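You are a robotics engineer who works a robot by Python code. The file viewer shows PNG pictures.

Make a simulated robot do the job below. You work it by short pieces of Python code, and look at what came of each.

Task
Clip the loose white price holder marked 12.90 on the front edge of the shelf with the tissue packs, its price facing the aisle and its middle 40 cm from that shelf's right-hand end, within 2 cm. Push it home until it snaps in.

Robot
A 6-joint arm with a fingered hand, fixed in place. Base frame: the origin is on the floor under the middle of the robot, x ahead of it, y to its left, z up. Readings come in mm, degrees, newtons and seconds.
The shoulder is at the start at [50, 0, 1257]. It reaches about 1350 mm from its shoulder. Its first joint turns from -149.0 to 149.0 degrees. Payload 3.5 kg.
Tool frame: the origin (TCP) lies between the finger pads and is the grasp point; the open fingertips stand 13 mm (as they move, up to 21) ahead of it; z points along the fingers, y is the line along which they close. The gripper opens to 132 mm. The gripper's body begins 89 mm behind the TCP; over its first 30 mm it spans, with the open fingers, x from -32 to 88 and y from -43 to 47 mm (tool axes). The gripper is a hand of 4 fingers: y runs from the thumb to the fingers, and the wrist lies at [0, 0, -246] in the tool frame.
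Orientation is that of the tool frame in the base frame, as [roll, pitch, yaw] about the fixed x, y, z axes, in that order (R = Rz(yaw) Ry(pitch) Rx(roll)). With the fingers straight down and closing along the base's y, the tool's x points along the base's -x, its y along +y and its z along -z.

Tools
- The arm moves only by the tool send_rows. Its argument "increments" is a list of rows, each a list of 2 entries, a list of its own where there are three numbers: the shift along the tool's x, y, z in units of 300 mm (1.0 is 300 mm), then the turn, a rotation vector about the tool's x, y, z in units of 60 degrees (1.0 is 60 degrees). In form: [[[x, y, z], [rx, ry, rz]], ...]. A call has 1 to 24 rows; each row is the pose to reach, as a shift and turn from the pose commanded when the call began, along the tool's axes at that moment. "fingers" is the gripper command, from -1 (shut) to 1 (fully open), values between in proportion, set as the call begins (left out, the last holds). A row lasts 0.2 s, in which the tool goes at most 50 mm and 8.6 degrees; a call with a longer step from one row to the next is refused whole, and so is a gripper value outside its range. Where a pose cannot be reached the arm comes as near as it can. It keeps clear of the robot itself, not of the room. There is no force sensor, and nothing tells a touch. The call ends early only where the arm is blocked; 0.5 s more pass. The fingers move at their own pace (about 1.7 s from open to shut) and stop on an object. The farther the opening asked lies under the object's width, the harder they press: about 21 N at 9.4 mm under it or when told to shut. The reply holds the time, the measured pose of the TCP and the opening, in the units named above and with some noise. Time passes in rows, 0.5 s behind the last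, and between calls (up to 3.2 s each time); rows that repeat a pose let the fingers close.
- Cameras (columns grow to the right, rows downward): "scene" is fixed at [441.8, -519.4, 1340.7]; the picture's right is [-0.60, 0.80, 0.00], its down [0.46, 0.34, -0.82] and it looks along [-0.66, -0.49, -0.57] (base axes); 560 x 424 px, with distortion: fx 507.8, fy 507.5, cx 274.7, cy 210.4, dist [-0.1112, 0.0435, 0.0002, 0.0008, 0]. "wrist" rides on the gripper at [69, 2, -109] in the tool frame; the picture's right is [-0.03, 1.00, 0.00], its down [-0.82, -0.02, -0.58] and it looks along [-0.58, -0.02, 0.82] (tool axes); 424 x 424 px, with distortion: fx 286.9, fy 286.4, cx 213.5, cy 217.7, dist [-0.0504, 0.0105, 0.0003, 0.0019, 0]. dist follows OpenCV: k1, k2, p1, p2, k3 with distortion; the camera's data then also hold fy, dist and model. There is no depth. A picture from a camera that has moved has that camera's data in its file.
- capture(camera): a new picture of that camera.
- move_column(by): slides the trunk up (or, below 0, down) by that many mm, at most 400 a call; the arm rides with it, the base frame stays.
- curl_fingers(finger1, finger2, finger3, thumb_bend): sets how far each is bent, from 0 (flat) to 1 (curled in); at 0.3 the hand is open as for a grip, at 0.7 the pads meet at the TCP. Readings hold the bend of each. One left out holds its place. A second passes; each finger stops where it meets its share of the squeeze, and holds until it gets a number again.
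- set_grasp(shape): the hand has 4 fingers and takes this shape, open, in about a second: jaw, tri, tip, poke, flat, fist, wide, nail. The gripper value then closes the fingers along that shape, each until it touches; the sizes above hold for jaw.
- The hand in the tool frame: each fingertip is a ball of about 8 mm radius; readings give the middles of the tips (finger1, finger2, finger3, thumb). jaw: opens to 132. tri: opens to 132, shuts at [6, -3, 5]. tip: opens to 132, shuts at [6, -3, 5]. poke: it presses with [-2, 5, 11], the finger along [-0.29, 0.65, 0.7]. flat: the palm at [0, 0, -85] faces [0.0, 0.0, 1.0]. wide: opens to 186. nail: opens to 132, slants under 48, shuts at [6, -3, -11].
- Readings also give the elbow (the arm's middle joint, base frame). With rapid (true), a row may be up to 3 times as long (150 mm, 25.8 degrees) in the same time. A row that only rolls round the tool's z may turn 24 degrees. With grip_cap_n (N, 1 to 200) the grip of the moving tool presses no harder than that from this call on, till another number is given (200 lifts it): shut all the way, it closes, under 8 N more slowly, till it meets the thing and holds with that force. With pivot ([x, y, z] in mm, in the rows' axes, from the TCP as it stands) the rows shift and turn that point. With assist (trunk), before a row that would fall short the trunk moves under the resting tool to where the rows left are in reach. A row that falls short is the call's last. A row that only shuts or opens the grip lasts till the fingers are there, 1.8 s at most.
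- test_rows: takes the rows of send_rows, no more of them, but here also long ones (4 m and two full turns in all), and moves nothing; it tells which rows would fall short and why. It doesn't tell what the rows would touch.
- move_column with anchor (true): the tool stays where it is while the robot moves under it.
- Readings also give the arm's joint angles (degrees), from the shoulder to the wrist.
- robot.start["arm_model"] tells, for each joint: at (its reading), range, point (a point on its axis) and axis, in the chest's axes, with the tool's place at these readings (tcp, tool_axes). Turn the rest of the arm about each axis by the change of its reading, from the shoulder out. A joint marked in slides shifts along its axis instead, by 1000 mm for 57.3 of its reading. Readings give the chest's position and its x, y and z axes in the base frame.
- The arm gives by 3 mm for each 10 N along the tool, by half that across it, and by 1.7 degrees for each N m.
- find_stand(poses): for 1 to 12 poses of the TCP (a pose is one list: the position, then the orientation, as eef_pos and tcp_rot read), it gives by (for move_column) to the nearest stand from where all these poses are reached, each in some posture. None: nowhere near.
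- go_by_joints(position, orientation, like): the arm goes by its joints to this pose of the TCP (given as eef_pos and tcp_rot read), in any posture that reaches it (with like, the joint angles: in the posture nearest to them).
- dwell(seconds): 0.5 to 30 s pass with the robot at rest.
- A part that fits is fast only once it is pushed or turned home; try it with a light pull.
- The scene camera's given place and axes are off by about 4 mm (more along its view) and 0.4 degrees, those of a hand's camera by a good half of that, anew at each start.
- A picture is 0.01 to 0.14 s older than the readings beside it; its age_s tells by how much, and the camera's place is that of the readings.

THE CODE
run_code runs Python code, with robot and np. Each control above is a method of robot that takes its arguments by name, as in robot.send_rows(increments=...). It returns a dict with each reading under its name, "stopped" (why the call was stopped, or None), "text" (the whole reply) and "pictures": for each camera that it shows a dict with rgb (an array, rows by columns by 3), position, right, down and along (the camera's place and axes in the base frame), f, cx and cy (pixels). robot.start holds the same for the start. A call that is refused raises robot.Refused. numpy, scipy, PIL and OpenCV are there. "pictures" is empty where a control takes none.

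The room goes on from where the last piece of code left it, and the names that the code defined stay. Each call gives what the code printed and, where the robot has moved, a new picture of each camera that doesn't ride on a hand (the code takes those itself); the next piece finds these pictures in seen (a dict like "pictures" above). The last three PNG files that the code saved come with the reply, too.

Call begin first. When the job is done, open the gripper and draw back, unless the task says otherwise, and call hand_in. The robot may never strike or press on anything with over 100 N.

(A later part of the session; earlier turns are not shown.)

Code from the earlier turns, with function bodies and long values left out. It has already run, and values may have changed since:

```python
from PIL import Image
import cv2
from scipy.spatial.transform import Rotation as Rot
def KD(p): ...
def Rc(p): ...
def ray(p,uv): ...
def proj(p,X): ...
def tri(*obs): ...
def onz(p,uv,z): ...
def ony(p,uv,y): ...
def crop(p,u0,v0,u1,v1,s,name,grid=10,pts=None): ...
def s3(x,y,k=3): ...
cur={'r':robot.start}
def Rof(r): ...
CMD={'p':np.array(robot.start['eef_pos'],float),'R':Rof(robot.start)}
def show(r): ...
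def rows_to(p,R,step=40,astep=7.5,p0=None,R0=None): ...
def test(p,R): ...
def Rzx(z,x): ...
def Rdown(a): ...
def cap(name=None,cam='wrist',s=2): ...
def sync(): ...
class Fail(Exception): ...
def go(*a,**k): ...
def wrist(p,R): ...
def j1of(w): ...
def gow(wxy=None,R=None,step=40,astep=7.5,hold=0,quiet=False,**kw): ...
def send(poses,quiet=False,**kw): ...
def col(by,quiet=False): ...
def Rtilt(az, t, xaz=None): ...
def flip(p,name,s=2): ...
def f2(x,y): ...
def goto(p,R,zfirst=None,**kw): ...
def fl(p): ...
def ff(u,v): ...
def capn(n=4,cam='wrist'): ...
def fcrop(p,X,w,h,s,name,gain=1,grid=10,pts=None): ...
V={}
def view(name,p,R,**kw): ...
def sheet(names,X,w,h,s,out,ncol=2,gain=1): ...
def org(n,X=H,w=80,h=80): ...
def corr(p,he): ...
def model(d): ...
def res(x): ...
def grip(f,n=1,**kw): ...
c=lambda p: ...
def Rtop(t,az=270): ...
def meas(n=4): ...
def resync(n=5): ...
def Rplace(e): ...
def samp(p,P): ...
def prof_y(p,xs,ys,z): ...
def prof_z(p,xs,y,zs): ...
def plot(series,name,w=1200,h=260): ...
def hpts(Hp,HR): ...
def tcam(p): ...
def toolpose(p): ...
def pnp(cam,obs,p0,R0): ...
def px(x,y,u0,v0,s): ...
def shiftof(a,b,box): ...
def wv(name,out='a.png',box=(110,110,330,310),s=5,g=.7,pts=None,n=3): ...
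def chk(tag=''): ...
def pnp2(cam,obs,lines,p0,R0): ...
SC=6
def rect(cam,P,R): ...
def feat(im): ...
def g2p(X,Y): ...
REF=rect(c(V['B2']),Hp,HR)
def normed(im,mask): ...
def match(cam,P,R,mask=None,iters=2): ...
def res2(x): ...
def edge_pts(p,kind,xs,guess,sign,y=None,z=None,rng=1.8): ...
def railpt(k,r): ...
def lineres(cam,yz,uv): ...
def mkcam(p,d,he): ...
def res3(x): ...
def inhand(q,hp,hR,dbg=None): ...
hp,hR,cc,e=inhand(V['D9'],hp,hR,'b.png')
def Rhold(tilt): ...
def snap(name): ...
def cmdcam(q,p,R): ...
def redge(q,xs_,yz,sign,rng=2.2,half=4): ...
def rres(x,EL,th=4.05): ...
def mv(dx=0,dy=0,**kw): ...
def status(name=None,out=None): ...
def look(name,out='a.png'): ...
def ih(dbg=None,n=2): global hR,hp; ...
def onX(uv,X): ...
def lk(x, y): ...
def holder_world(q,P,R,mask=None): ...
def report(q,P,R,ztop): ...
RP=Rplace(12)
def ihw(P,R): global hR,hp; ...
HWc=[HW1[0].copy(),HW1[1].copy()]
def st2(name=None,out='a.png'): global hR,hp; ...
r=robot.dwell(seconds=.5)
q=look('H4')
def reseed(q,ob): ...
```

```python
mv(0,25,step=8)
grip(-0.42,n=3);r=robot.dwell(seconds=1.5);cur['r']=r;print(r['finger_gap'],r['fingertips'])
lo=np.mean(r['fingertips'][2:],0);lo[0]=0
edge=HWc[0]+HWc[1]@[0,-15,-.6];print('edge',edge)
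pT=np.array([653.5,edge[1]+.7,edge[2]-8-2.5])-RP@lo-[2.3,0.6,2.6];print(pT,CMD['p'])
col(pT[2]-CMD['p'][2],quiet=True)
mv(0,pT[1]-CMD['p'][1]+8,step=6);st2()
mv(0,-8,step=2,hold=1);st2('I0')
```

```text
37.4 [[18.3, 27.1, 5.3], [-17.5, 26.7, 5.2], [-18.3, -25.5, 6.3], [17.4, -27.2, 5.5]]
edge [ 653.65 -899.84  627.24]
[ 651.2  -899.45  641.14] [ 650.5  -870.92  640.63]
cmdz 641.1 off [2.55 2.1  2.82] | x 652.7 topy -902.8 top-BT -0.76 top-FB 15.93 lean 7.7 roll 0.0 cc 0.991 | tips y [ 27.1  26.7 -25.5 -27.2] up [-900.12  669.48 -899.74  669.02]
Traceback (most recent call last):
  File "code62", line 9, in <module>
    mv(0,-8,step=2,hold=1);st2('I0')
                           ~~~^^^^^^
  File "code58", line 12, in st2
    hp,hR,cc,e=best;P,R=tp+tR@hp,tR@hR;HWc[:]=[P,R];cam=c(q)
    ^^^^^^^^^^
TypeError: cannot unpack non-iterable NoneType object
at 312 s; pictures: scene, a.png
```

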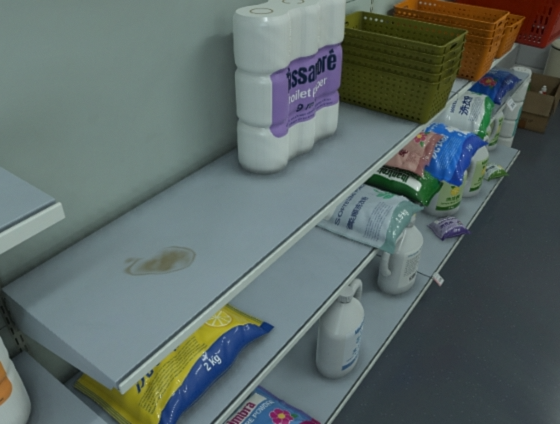

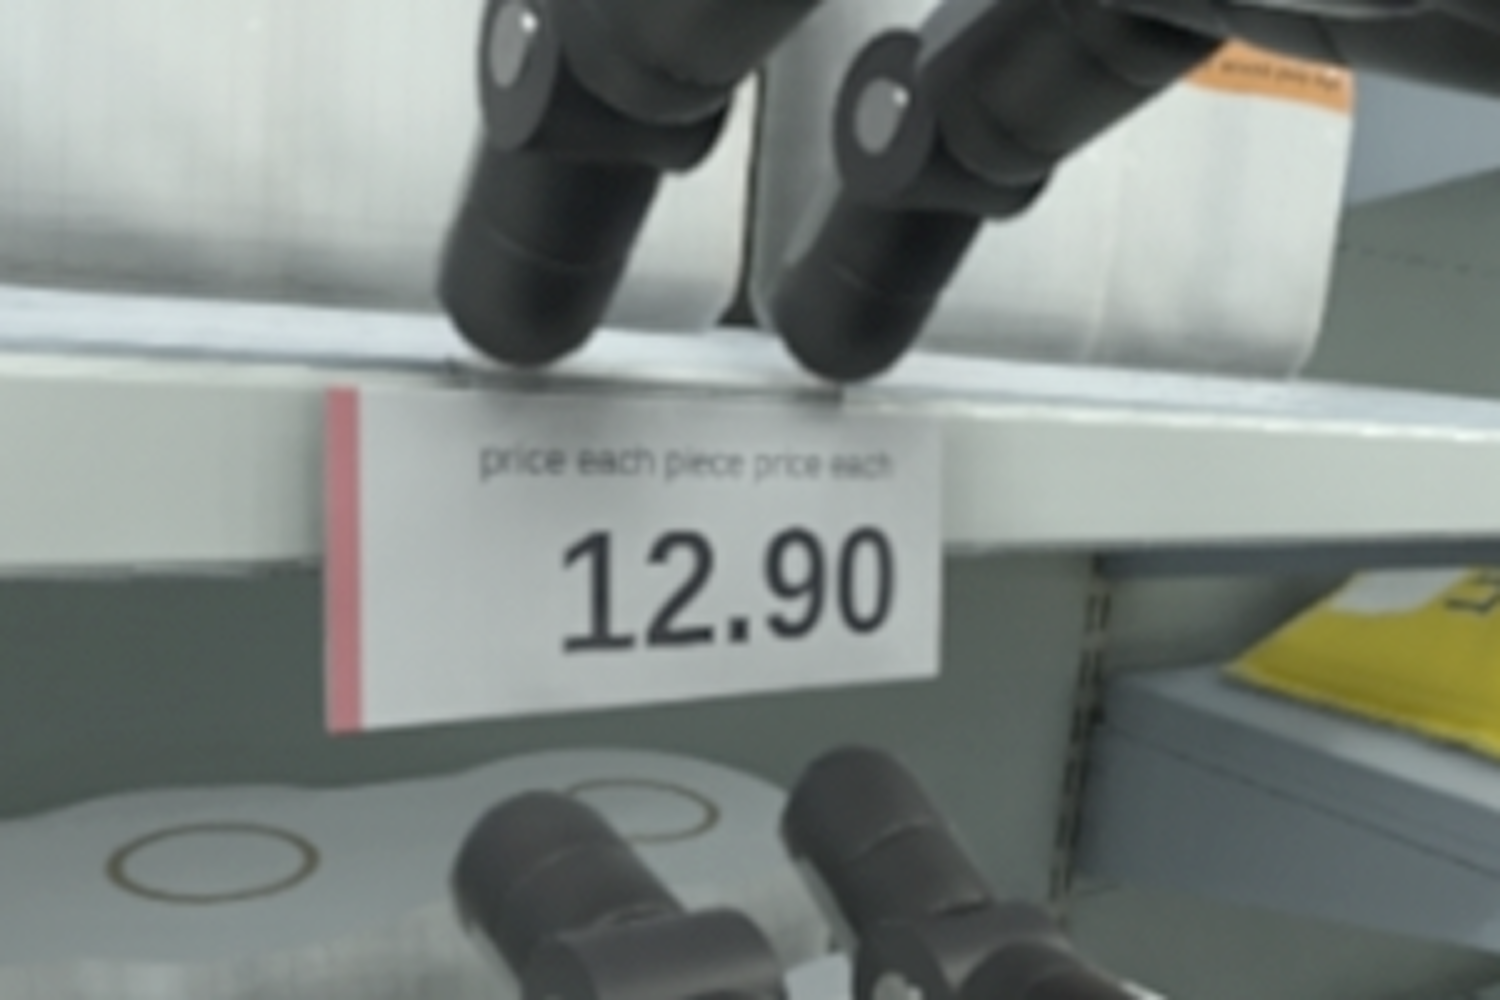

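```python
_normed=normed
def normed(im,mask): return _normed(np.clip(im,0,255),mask)
_inhand=inhand
def inhand(q,hp,hR,dbg=None):
    cam=tcam(q);o=cam['position'];P=o+(hp-o)/1.033
    im=rect(cam,P,hR)[...,1];x0,y0=g2p(-22,12).astype(int);x1,y1=g2p(28,-5).astype(int)
    m=cv2.matchTemplate(im,REF[y0:y1,x0:x1,1].copy(),cv2.TM_CCOEFF_NORMED);_,_,_,(bx,by)=cv2.minMaxLoc(m)
    return _inhand(q,hp+hR@[(bx-x0)/SC,-(by-y0)/SC,0],hR,dbg)
st2('I0')
```

```text
cmdz 641.1 off [2.43 1.18 1.76] | x 652.7 topy -904.5 top-BT -0.88 top-FB 15.58 lean 7.7 roll -0.0 cc 0.990 | tips y [ 27.1  26.7 -25.5 -27.2] up [-908.95  668.44 -908.66  667.97]
at 312 s; pictures: a.png
```

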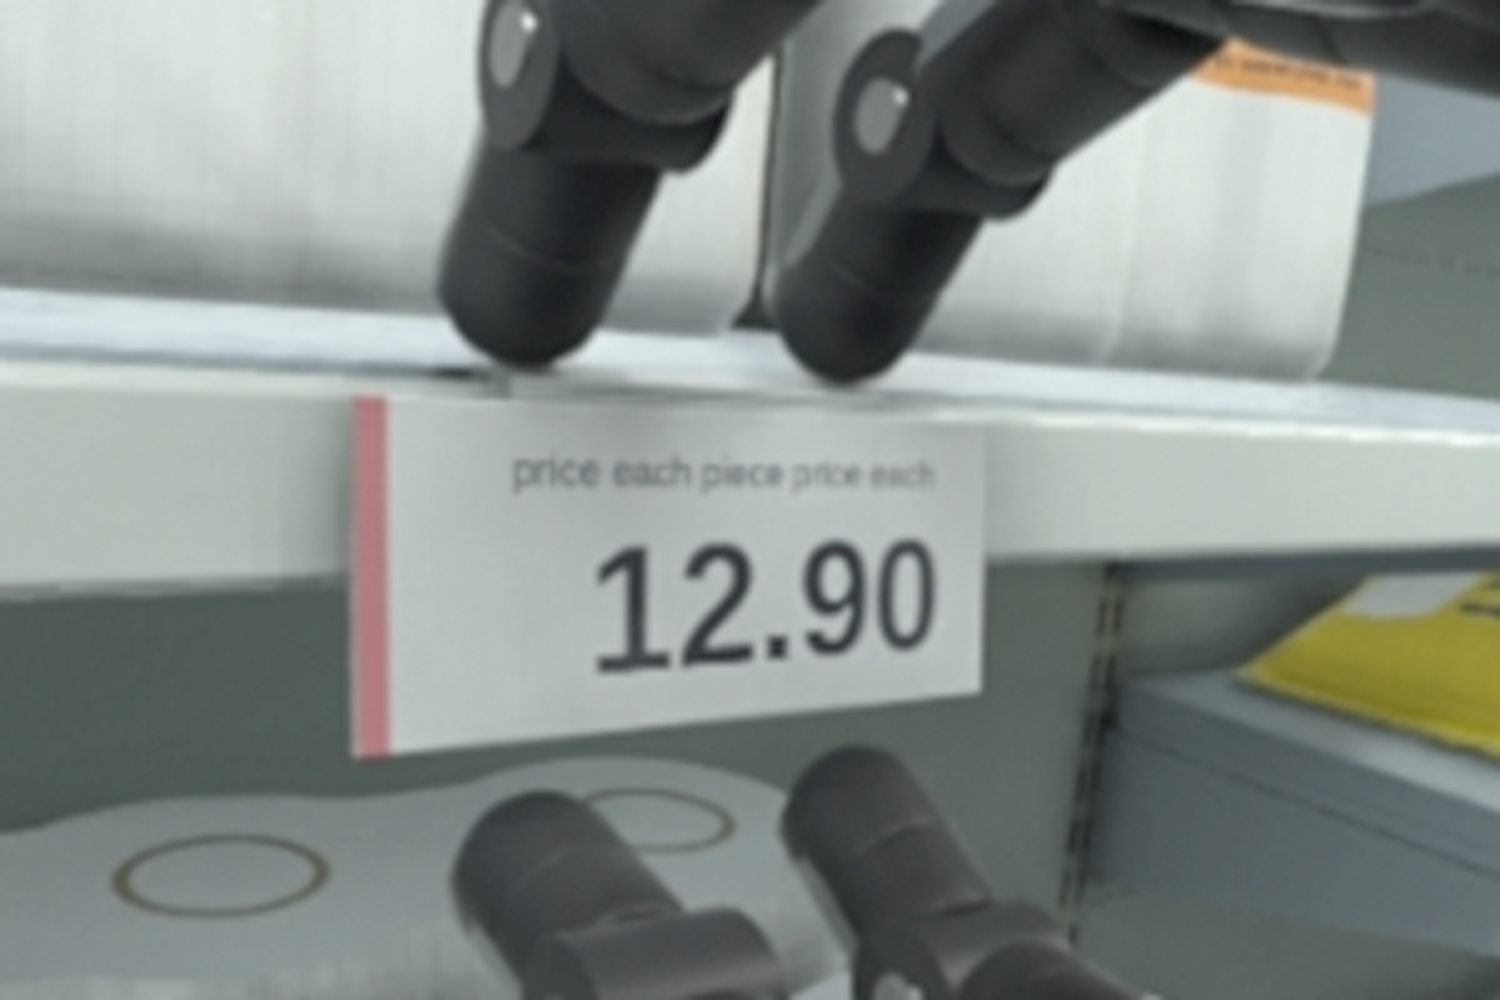

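```python
print('edge in tool',hp+hR@[0,-15,-.6])
mv(0,-1.0,hold=1)
for dz in (3,1.5,1.5,1.5,1.5):
    col(dz,quiet=True);st2('I1');print('      edge in tool',hp+hR@[0,-15,-.6])
```

```text
edge in tool [ -0.27 -15.19   5.98]
cmdz 644.1 off [3.46 1.42 2.07] | x 653.0 topy -904.1 top-BT -0.82 top-FB 15.62 lean 7.6 roll -0.0 cc 0.989 | tips y [ 27.1  26.7 -25.5 -27.2] up [-909.61  671.78 -909.3   671.34]
      edge in tool [ -0.98 -17.89   5.3 ]
cmdz 645.6 off [3.3  1.91 1.57] | x 652.7 topy -903.8 top-BT -0.77 top-FB 15.62 lean 8.0 roll -0.0 cc 0.991 | tips y [ 27.1  26.7 -25.5 -27.2] up [-909.3   672.71 -908.97  672.27]
      edge in tool [ -1.09 -19.34   5.76]
cmdz 647.1 off [2.94 1.56 2.8 ] | x 652.7 topy -904.1 top-BT 1.21 top-FB 17.55 lean 8.0 roll 0.8 cc 0.990 | tips y [ 27.1  26.7 -26.5 -27.2] up [-909.59  675.5  -909.26  674.99]
      edge in tool [ -1.   -19.93   5.77]
cmdz 648.6 off [2.66 2.05 3.03] | x 652.4 topy -903.5 top-BT 1.50 top-FB 18.13 lean 7.7 roll 0.8 cc 0.991 | tips y [ 27.1  26.7 -26.5 -27.2] up [-909.06  677.24 -908.71  676.76]
      edge in tool [ -0.99 -19.95   5.73]
cmdz 650.1 off [3.79 3.13 3.41] | x 653.6 topy -902.5 top-BT 3.75 top-FB 20.35 lean 7.8 roll 1.0 cc 0.991 | tips y [ 27.1  26.7 -26.5 -27.2] up [-907.95  679.06 -907.67  678.68]
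      edge in tool [ -1.   -19.95   5.75]
at 315 s; pictures: scene, a.png
```

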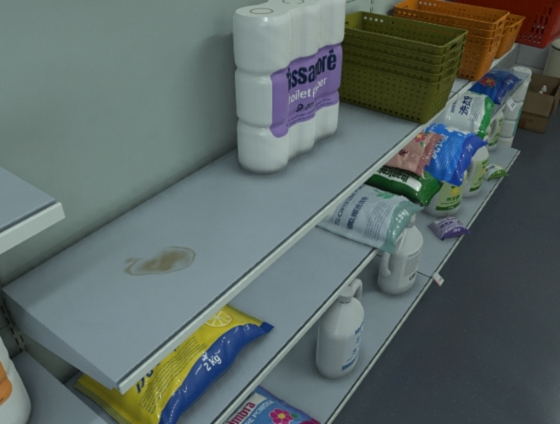

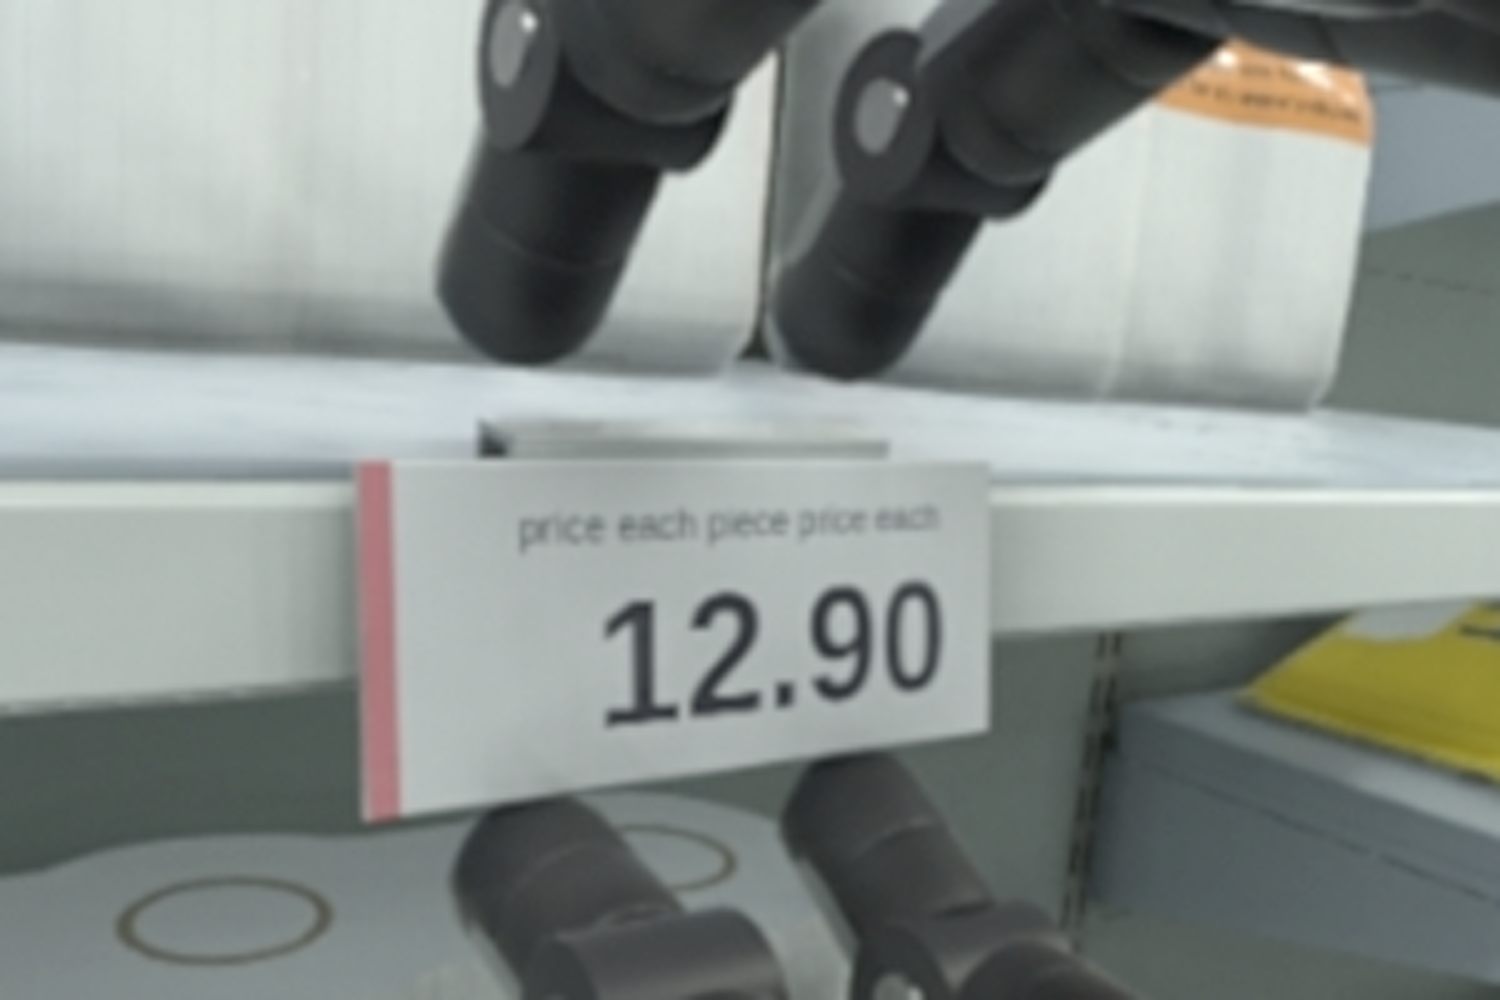

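```python
for n in ('H0','H1','H2','H5'):
    tp,tR=toolpose(V[n]);print(n,Rot.from_matrix(tR@RP.T).as_rotvec(degrees=True))
mv(0,1.5,hold=1);st2()
col(1.2,quiet=True);st2()
col(1.0,quiet=True);st2('I2','b.png')
for dz in (-2,-2,-2,-2):
    col(dz,quiet=True);st2('I3');print('      edge in tool',hp+hR@[0,-15,-.6])
```

```text
H0 [-0.35 -0.1  -0.12]
H1 [-0.8   0.06 -0.17]
H2 [-1.17  0.04 -0.15]
H5 [-0.57 -0.12 -0.21]
cmdz 650.1 off [2.9  2.07 2.39] | x 652.8 topy -903.6 top-BT 3.14 top-FB 19.66 lean 11.0 roll 0.9 cc 0.989 | tips y [ 27.1  26.7 -26.5 -27.2] up [-907.53  678.09 -907.23  677.62]
cmdz 651.3 off [3.06 2.44 3.29] | x 653.0 topy -904.4 top-BT 5.51 top-FB 21.81 lean 13.8 roll 0.8 cc 0.988 | tips y [ 27.1  26.7 -26.5 -27.2] up [-907.21  680.17 -906.89  679.68]
cmdz 652.3 off [3.04 2.34 2.25] | x 652.9 topy -904.4 top-BT 5.04 top-FB 21.47 lean 13.4 roll 0.9 cc 0.989 | tips y [ 27.1  26.7 -26.5 -27.2] up [-907.3   680.13 -906.98  679.65]
cmdz 650.3 off [3.32 2.13 3.89] | x 653.2 topy -904.7 top-BT 4.32 top-FB 20.74 lean 13.7 roll 0.8 cc 0.988 | tips y [ 27.1  26.7 -26.5 -27.2] up [-907.6   679.74 -907.27  679.25]
      edge in tool [ -0.9  -19.86   5.51]
cmdz 648.3 off [2.16 2.6  3.83] | x 652.0 topy -904.1 top-BT 2.70 top-FB 19.20 lean 13.5 roll 0.8 cc 0.988 | tips y [ 27.1  26.7 -26.5 -27.2] up [-907.17  677.66 -906.88  677.16]
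      edge in tool [ -0.92 -19.87   5.56]
cmdz 646.3 off [1.98 2.6  2.55] | x 651.9 topy -904.0 top-BT 0.31 top-FB 16.82 lean 13.3 roll 0.7 cc 0.989 | tips y [ 27.1  26.7 -26.5 -27.2] up [-907.16  674.42 -906.86  673.86]
      edge in tool [ -0.92 -19.87   5.56]
cmdz 644.3 off [3.23 3.43 3.26] | x 653.2 topy -903.1 top-BT -0.55 top-FB 16.14 lean 10.7 roll -0.1 cc 0.989 | tips y [ 27.1  26.7 -26.5 -27.2] up [-906.29  673.11 -906.03  672.61]
      edge in tool [ -0.58 -18.89   6.55]
at 319 s; pictures: scene, b.png, a.png
```

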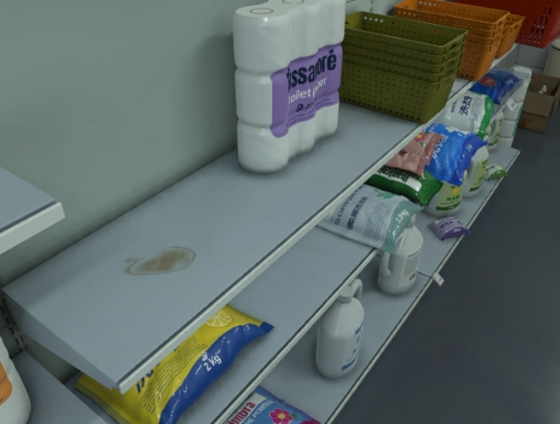

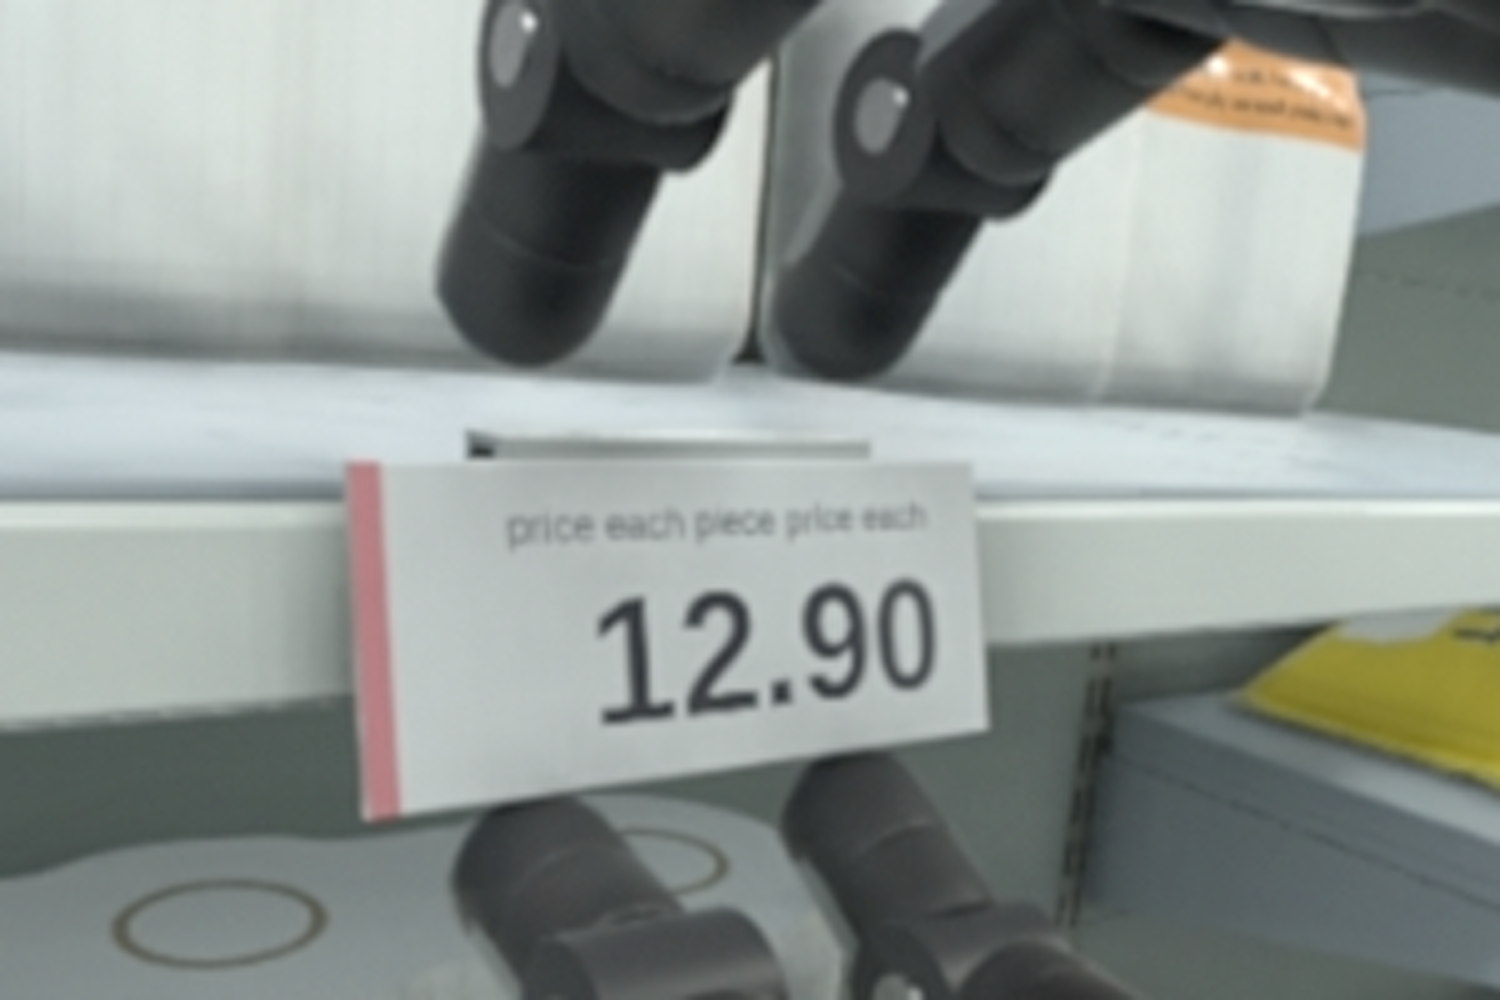

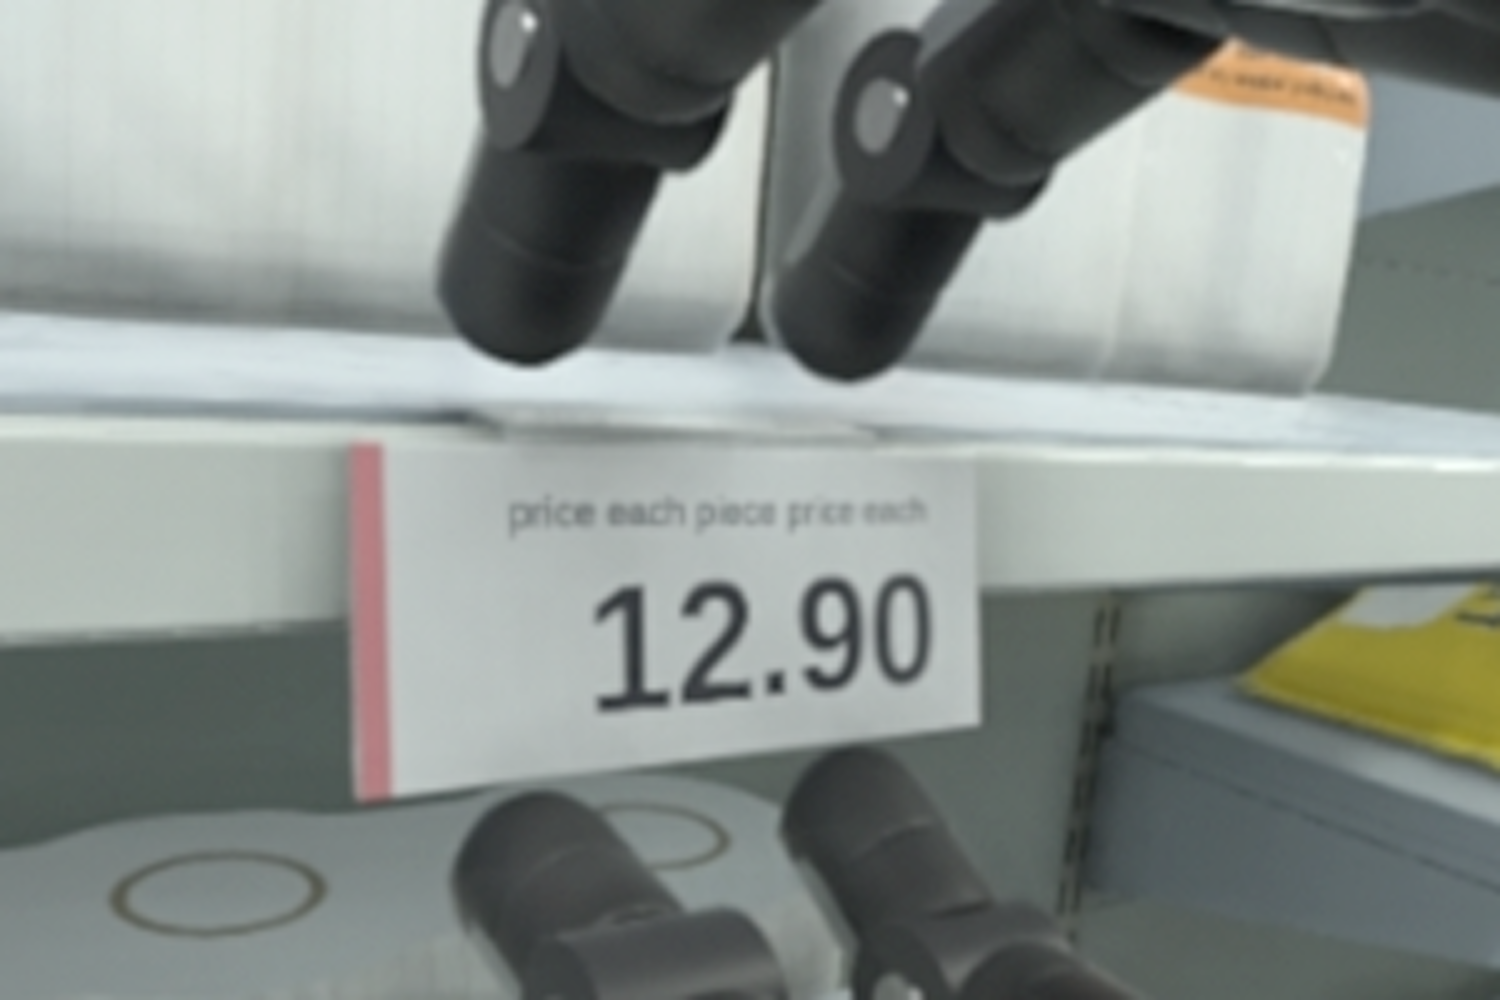

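```python
col(-1.5,quiet=True);robot.dwell(seconds=1);st2()
mv(0,12,step=4);mv(0,70,step=15)
col(130,quiet=True)
gow([640,-600],Rplace(70),quiet=True)
r=grip(0.6,n=3);r=robot.dwell(seconds=1);print(r['finger_gap'],r['fingertips'])
gow([640,-600],Rtilt(270,13),quiet=True)
RQ=Rzx([0,-np.sin(np.radians(13)),-np.cos(np.radians(13))],[-1,0,0])
gow([653,-640],RQ)
print(RQ,cur['r']['fingertips'])
print('pack front',[tri((c(V['E1']),a),(c(V['E3']),b)) for a,b in [((423-(47+.5)/1.5+.5,(57+.5)/1.5-.5),(423-(850-636+.5)/1.5+.5,(65+.5)/1.5-.5))]])
```

```text
cmdz 642.8 off [3.72 1.91 2.91] | x 653.7 topy -904.4 top-BT -0.70 top-FB 15.84 lean 10.7 roll -0.1 cc 0.990 | tips y [ 27.1  26.7 -26.5 -27.2] up [-907.79  671.29 -907.46  670.79]
105.5 [[19.1, 60.6, 6.1], [-17.9, 60.0, 6.4], [-18.4, -61.5, 5.4], [17.3, -59.7, 5.9]]
t 336.5 pos [654.6, -696.2, 584.6] rot [-166.6, 0.2, -179.9] gap 105.6 j [46.6, 0.0, 11.4, 11.5, -9.1, -80.2, -135.9] chest z 825.9 stop None
   err [ 1.6  -0.77  0.62] 0.46
[[-1.    0.    0.  ]
 [ 0.    0.97 -0.22]
 [ 0.   -0.22 -0.97]] [[19.1, 60.6, 6.1], [-17.9, 60.0, 6.4], [-18.4, -61.5, 5.4], [17.3, -59.7, 5.9]]
pack front [(array([  707.36, -1069.43,   770.15]), [0.7, 0.6])]
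at 337 s; pictures: scene, a.png
```

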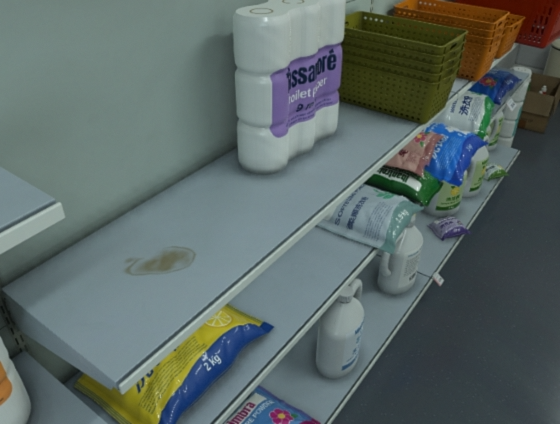

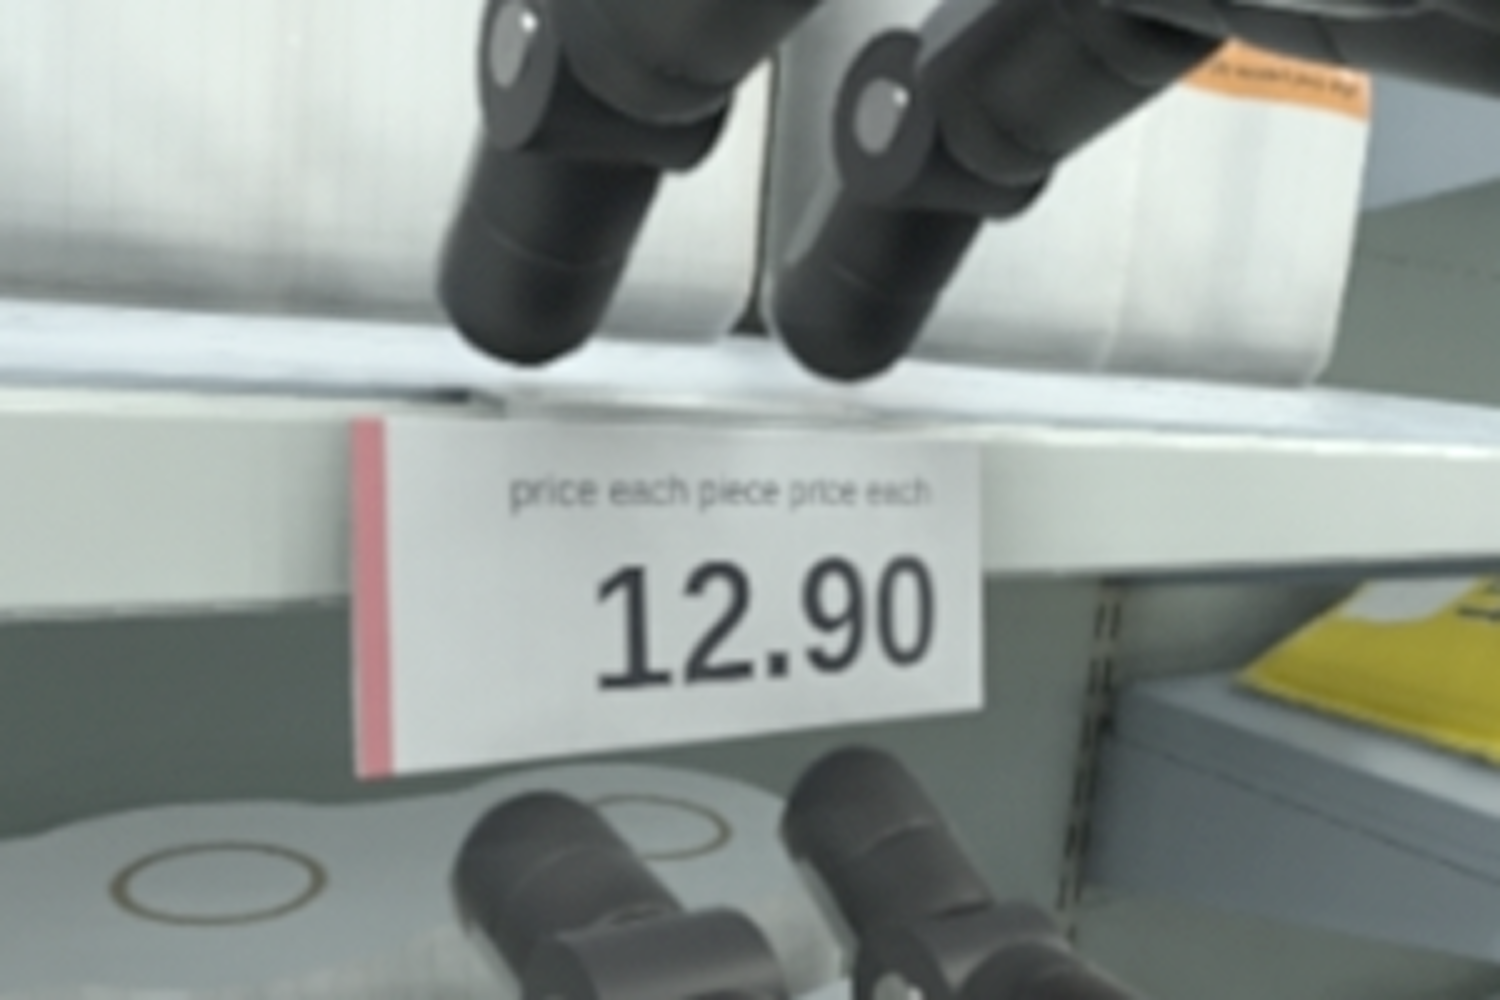

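```python
b=np.array([0,60.3,6.2]);pT=np.array([652.8-1.6,-907.7,668+15])-RQ@b;print(pT,wrist(pT,RQ))
col(pT[2]-CMD['p'][2],quiet=True)
w=wrist(pT,RQ);gow(w+[0,60,0],RQ,step=25,quiet=True);gow(w,RQ,step=10,hold=1)
def balls(r): return np.array(r['eef_pos'])+np.array(r['fingertips'])@Rof(r).T
print(balls(cur['r']))
q=V['J0']=capn(3)
Pm=np.array([652.8,-903.6,656.9]);pts=[[x,y,659.2] for x in(631.8,673.8) for y in (-904,-911.8)]
B=balls(cur['r'])[:2].copy();B2=B.copy();B2[:,2]=659.2
crop(dict(c(q),rgb=np.clip((q['rgb']/255.)**.75*290,0,255).astype(np.uint8)),250,80,420,300,5,'a.png',grid=20,pts=np.vstack([pts,B,B2]))
Image.fromarray(q['rgb']).resize((848,848),Image.BICUBIC).save('b.png')
```

```text
[ 651.2  -965.06  702.61] [ 651.2  -909.63  942.69]
t 342.2 pos [652.5, -964.7, 702.7] rot [-166.6, 0.2, 179.9] gap 105.6 j [56.5, 0.0, 17.4, 17.5, -7.3, -78.7, -145.7] chest z 941.6 stop None
   err [1.3  0.36 0.09] 0.46
[[  633.57  -907.13   682.66]
 [  670.57  -907.85   682.63]
 [  670.76 -1025.81   711.76]
 [  635.07 -1024.11   710.74]]
at 342 s; pictures: scene, a.png, b.png
```

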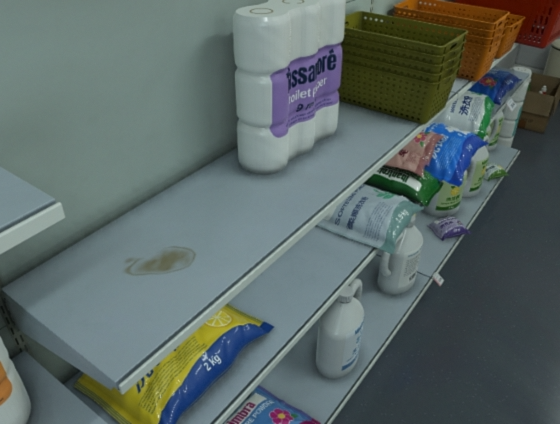

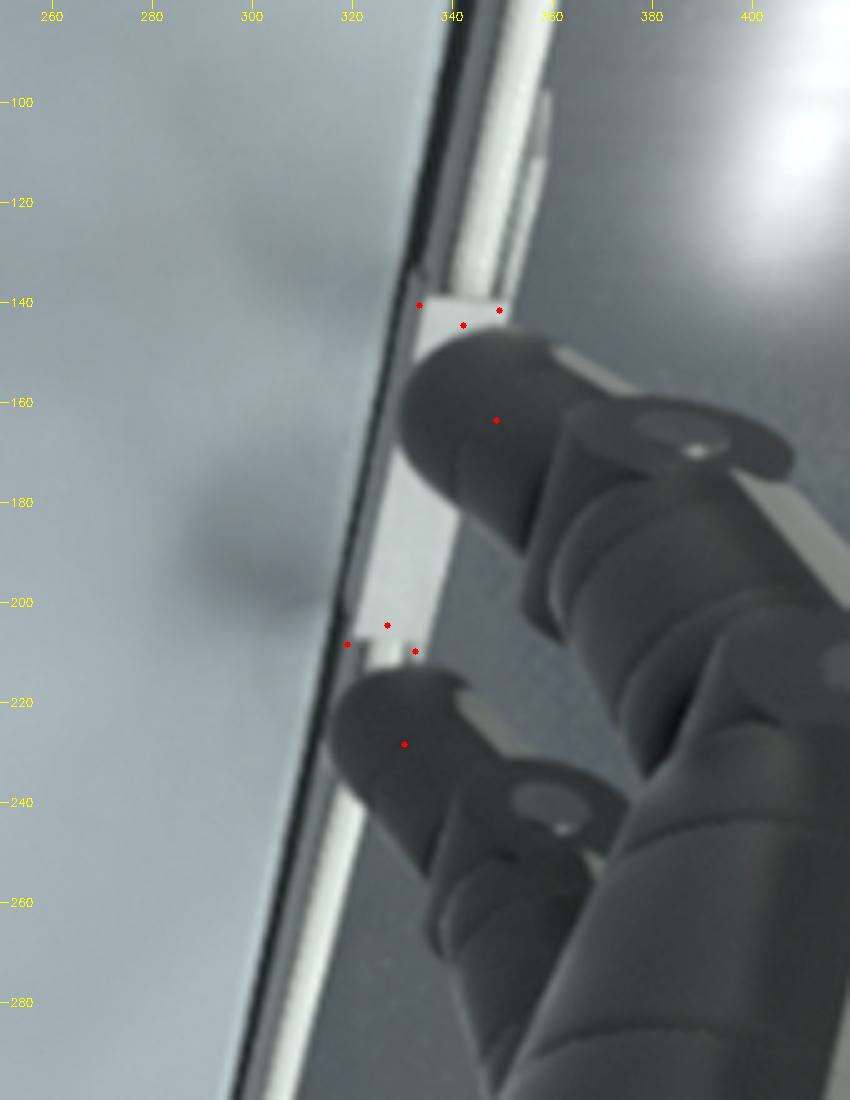

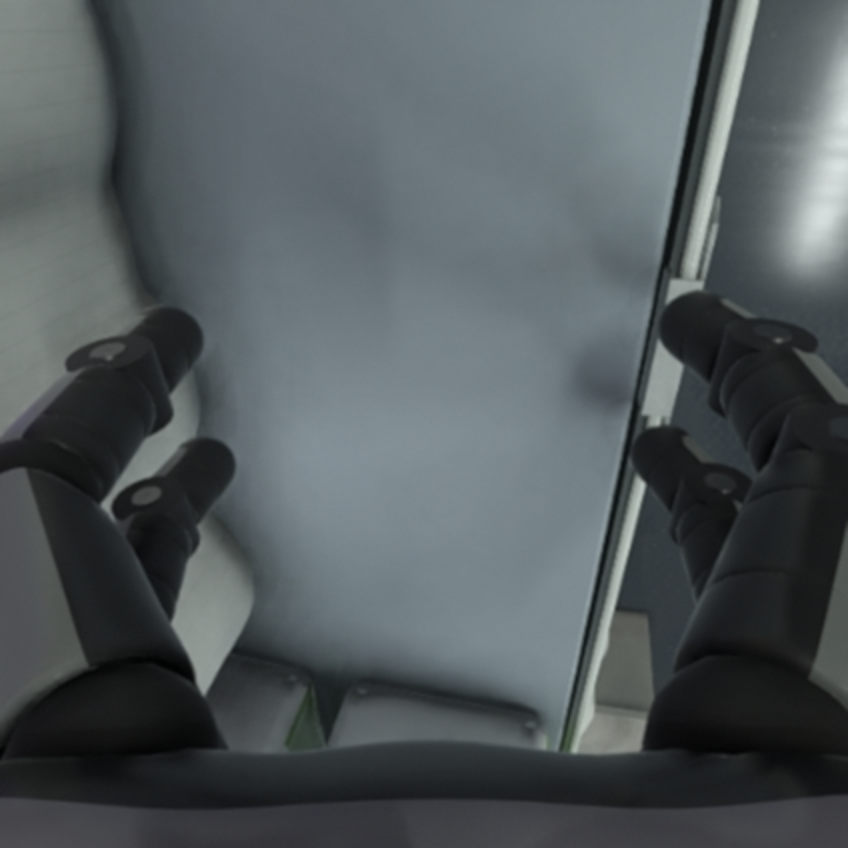

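```python
mv(-0.4,0.4,hold=1)
def pr():
    r=cur['r'];off=np.array(r['eef_pos'])-CMD['p']
    print('cmdz %.1f'%CMD['p'][2],'off',off,'rot',Rot.from_matrix(Rof(r)@CMD['R'].T).as_rotvec(degrees=True),'tips',np.array(r['fingertips'])[:2,1:].ravel(),'balls',balls(r)[:2,1:].ravel(),'j',r['joint angles'][2:],'chest',r['chest position'][2]);return off
col(-12,quiet=True);pr()
for i in range(9):
    col(-2.5,quiet=True);off=pr()
    B=balls(cur['r'])[:2]
    if off[2]>12 or abs(B[:,1].mean()+907.5)>3.2: break
q=V['J1']=capn(2)
crop(dict(c(q),rgb=np.clip((q['rgb']/255.)**.75*290,0,255).astype(np.uint8)),250,80,420,300,5,'a.png',grid=20)
```

```text
cmdz 690.6 off [ 1.3  -1.24  0.59] rot [-0.4 -0.2 -0.1] tips [60.6  6.1 60.   6.4] balls [-908.33  671.16 -909.05  671.13] j [17.4, 17.5, -7.3, -78.7, -145.6] chest 930.0
cmdz 688.1 off [ 2.5  -1.24  0.79] rot [-0.4 -0.2 -0.1] tips [60.6  6.1 60.   6.4] balls [-908.33  668.86 -909.05  668.83] j [17.4, 17.5, -7.3, -78.7, -145.6] chest 929.2
cmdz 685.6 off [0.4  0.56 1.89] rot [ 0.3 -0.2 -0.1] tips [58.6  5.5 60.2  5.2] balls [-908.11  669.19 -906.55  669.26] j [17.5, 17.6, -6.9, -79.4, -145.8] chest 926.3
cmdz 683.1 off [1.1  1.36 2.69] rot [ 1.7 -0.3 -0.1] tips [57.6  4.5 60.2  5.2] balls [-907.67  670.01 -905.32  669.  ] j [17.6, 17.7, -6.1, -80.6, -146.0] chest 923.9
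cmdz 680.6 off [0.7  2.86 2.19] rot [ 3.5  -0.41 -0.29] tips [57.1  5.  58.5  5.7] balls [-906.21  668.32 -905.14  667.65] j [17.8, 17.9, -4.9, -82.1, -146.3] chest 921.7
t: 347.1
eef_pos: [651.4, -965.2, 680.0]
tcp_rot: [-174.4, 0.0, 179.7]
finger_gap: 103.0
shape: jaw
bend: [0.39, 0.39, 0.39, 0.39]
fingertips: [[17.9, 58.9, 4.8], [-18.9, 60.0, 4.8], [-18.1, -60.7, 5.1], [18.4, -59.4, 5.3]]
joint angles: [57.4, 0.0, 18.3, 18.3, -3.1, -85.5, -146.9]
elbow: [598.1, -858.5, 920.6]
trunk travel left (down, up): [-586.0, 384.0]
chest position: [-1.9, 2.2, 921.0]
chest axes: [[1.0, 0.0, 0.0018], [0.0, 1.0, -0.0026], [-0.0018, 0.0026, 1.0]]
stopped: the arm was blocked; the commanded pose is now the measured one
Traceback (most recent call last):
  File "code68", line 8, in <module>
    col(-2.5,quiet=True);off=pr()
    ~~~^^^^^^^^^^^^^^^^^
  File "code8", line 35, in col
    if r['stopped']: print(r['text']);raise Fail()
                                      ^^^^^^^^^^^^
Fail
at 347 s; pictures: scene
```

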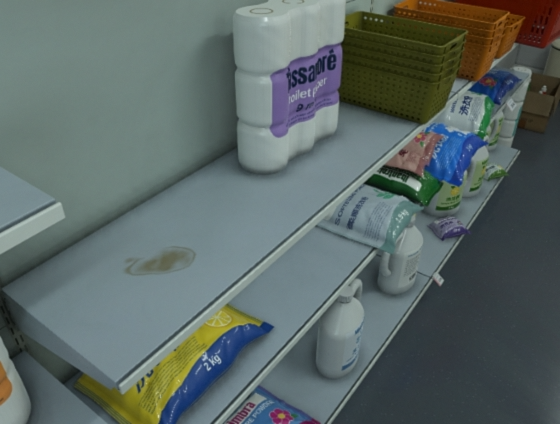

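```python
r=robot.dwell(seconds=.5);cur['r']=r;sync();print(r['text']);print(balls(r))
q=V['J1']=capn(2)
crop(dict(c(q),rgb=np.clip((q['rgb']/255.)**.75*290,0,255).astype(np.uint8)),250,80,420,300,5,'a.png',grid=20)
for dz in (4,4,12):
    col(dz,quiet=True);pr()
q=V['J2']=capn(2)
crop(dict(c(q),rgb=np.clip((q['rgb']/255.)**.75*290,0,255).astype(np.uint8)),250,80,420,300,5,'b.png',grid=20)
```

```text
t: 347.6
eef_pos: [651.5, -965.3, 680.4]
tcp_rot: [-174.1, -0.3, 179.5]
finger_gap: 103.1
shape: jaw
bend: [0.39, 0.38, 0.39, 0.39]
fingertips: [[17.8, 59.0, 6.2], [-18.9, 60.0, 4.8], [-18.1, -60.7, 5.1], [18.4, -59.4, 5.3]]
joint angles: [57.3, 0.0, 18.3, 18.3, -3.4, -85.3, -146.8]
elbow: [601.1, -856.5, 922.0]
trunk travel left (down, up): [-586.0, 384.0]
chest position: [-2.1, 2.1, 921.2]
chest axes: [[1.0, 0.0, 0.0021], [0.0, 1.0, -0.0025], [-0.0021, 0.0025, 1.0]]
[[  634.14  -907.1    668.26]
 [  670.86  -906.28   669.36]
 [  669.07 -1026.36   681.47]
 [  632.58 -1024.77   681.33]]
cmdz 684.4 off [-0.2 -0.6 -3.1] rot [-1.7  -0.49  0.3 ] tips [67.3  4.3 61.2  5.3] balls [-899.7   668.07 -906.    668.02] j [18.0, 18.1, -4.0, -83.5, -146.8] chest 926.1
cmdz 688.4 off [ 2.4  0.8 -3.5] rot [-3.   -0.38  0.21] tips [60.2  3.8 61.2  5.3] balls [-905.52  671.8  -904.95  670.23] j [17.9, 18.0, -4.8, -82.5, -146.3] chest 928.4
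cmdz 700.4 off [ 1.9  0.5 -2.8] rot [-3.1  -0.38  0.21] tips [60.2  3.8 59.2  4.7] balls [-905.84  684.4  -907.16  683.73] j [17.9, 18.0, -4.9, -82.5, -146.3] chest 942.6
at 350 s; pictures: scene, a.png, b.png
```

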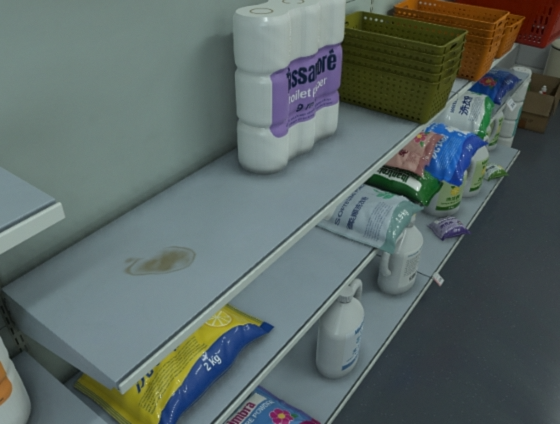

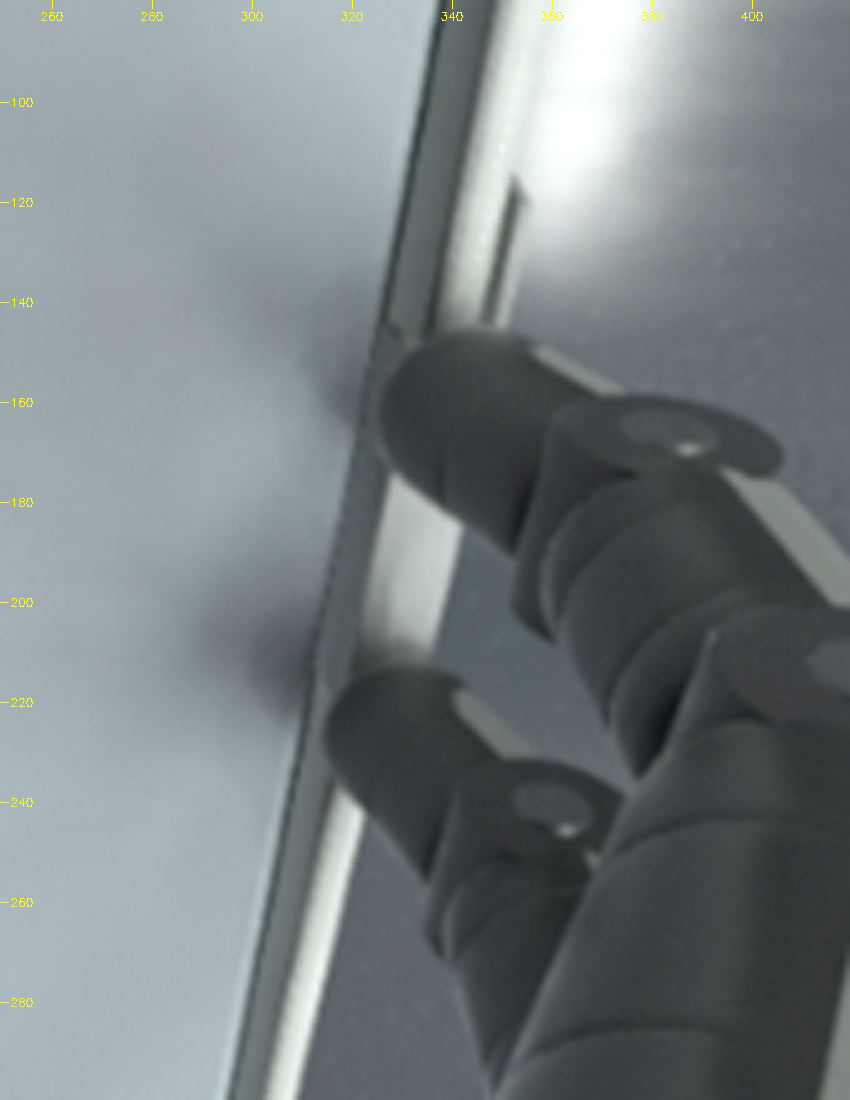

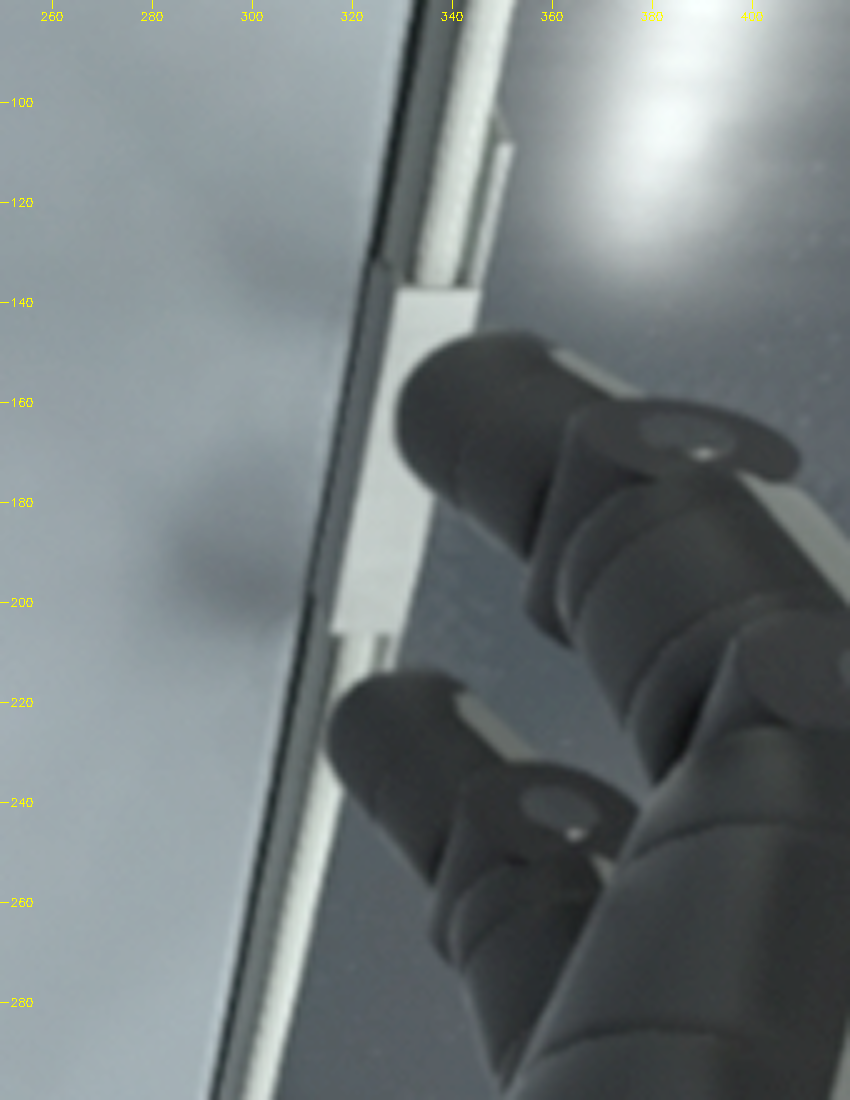

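```python
col(10,quiet=True)
w=wrist(CMD['p'],CMD['R']);gow(w+[0,20,0],step=10,quiet=True);gow([640,-600],step=30,quiet=True)
gow([640,-600],Rtilt(270,13),quiet=True);gow([640,-580],Rplace(70),quiet=True);gow([651,-570],RP,quiet=True)
grip(-0.42,n=3)
col(645-CMD['p'][2],quiet=True)
gow(wrist([651,-865,645],RP),RP,step=15,hold=1)
st2('K0')
```

```text
t: 352.4
eef_pos: [649.8, -896.2, 707.7]
tcp_rot: [-170.9, 0.1, 179.7]
finger_gap: 103.1
shape: jaw
bend: [0.38, 0.39, 0.39, 0.39]
fingertips: [[17.9, 60.2, 3.8], [-17.7, 59.2, 4.7], [-18.1, -60.7, 5.1], [18.4, -59.4, 5.3]]
joint angles: [55.0, 0.0, 16.2, 16.3, -5.1, -82.6, -144.4]
elbow: [595.8, -777.3, 950.0]
out of reach, approached as far as the arm can: row 2 (row 2: the arm is stretched; short by 10.0 mm and 0.0 degrees)
joints allow a turn about the tool's z of: [310.0, -20.0]
trunk travel left (down, up): [-616.0, 354.0]
chest position: [-0.7, -0.6, 951.2]
chest axes: [[1.0, 0.0, -0.0001], [0.0, 1.0, 0.0001], [0.0001, -0.0001, 1.0]]
[  11.3  -270.88   -2.7 ] 3.231436502804866
Traceback (most recent call last):
  File "code70", line 3, in <module>
    w=wrist(CMD['p'],CMD['R']);gow(w+[0,20,0],step=10,quiet=True);gow([640,-600],step=30,quiet=True)
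                                                                  ~~~^^^^^^^^^^^^^^^^^^^^^^^^^^^^^^^
  File "code8", line 19, in gow
    return send(poses,quiet=quiet,**kw)
  File "code8", line 28, in send
    print(r['text']);print(err,ae);sync();raise Fail()
                                          ^^^^^^^^^^^^
Fail
at 352 s; pictures: scene
```

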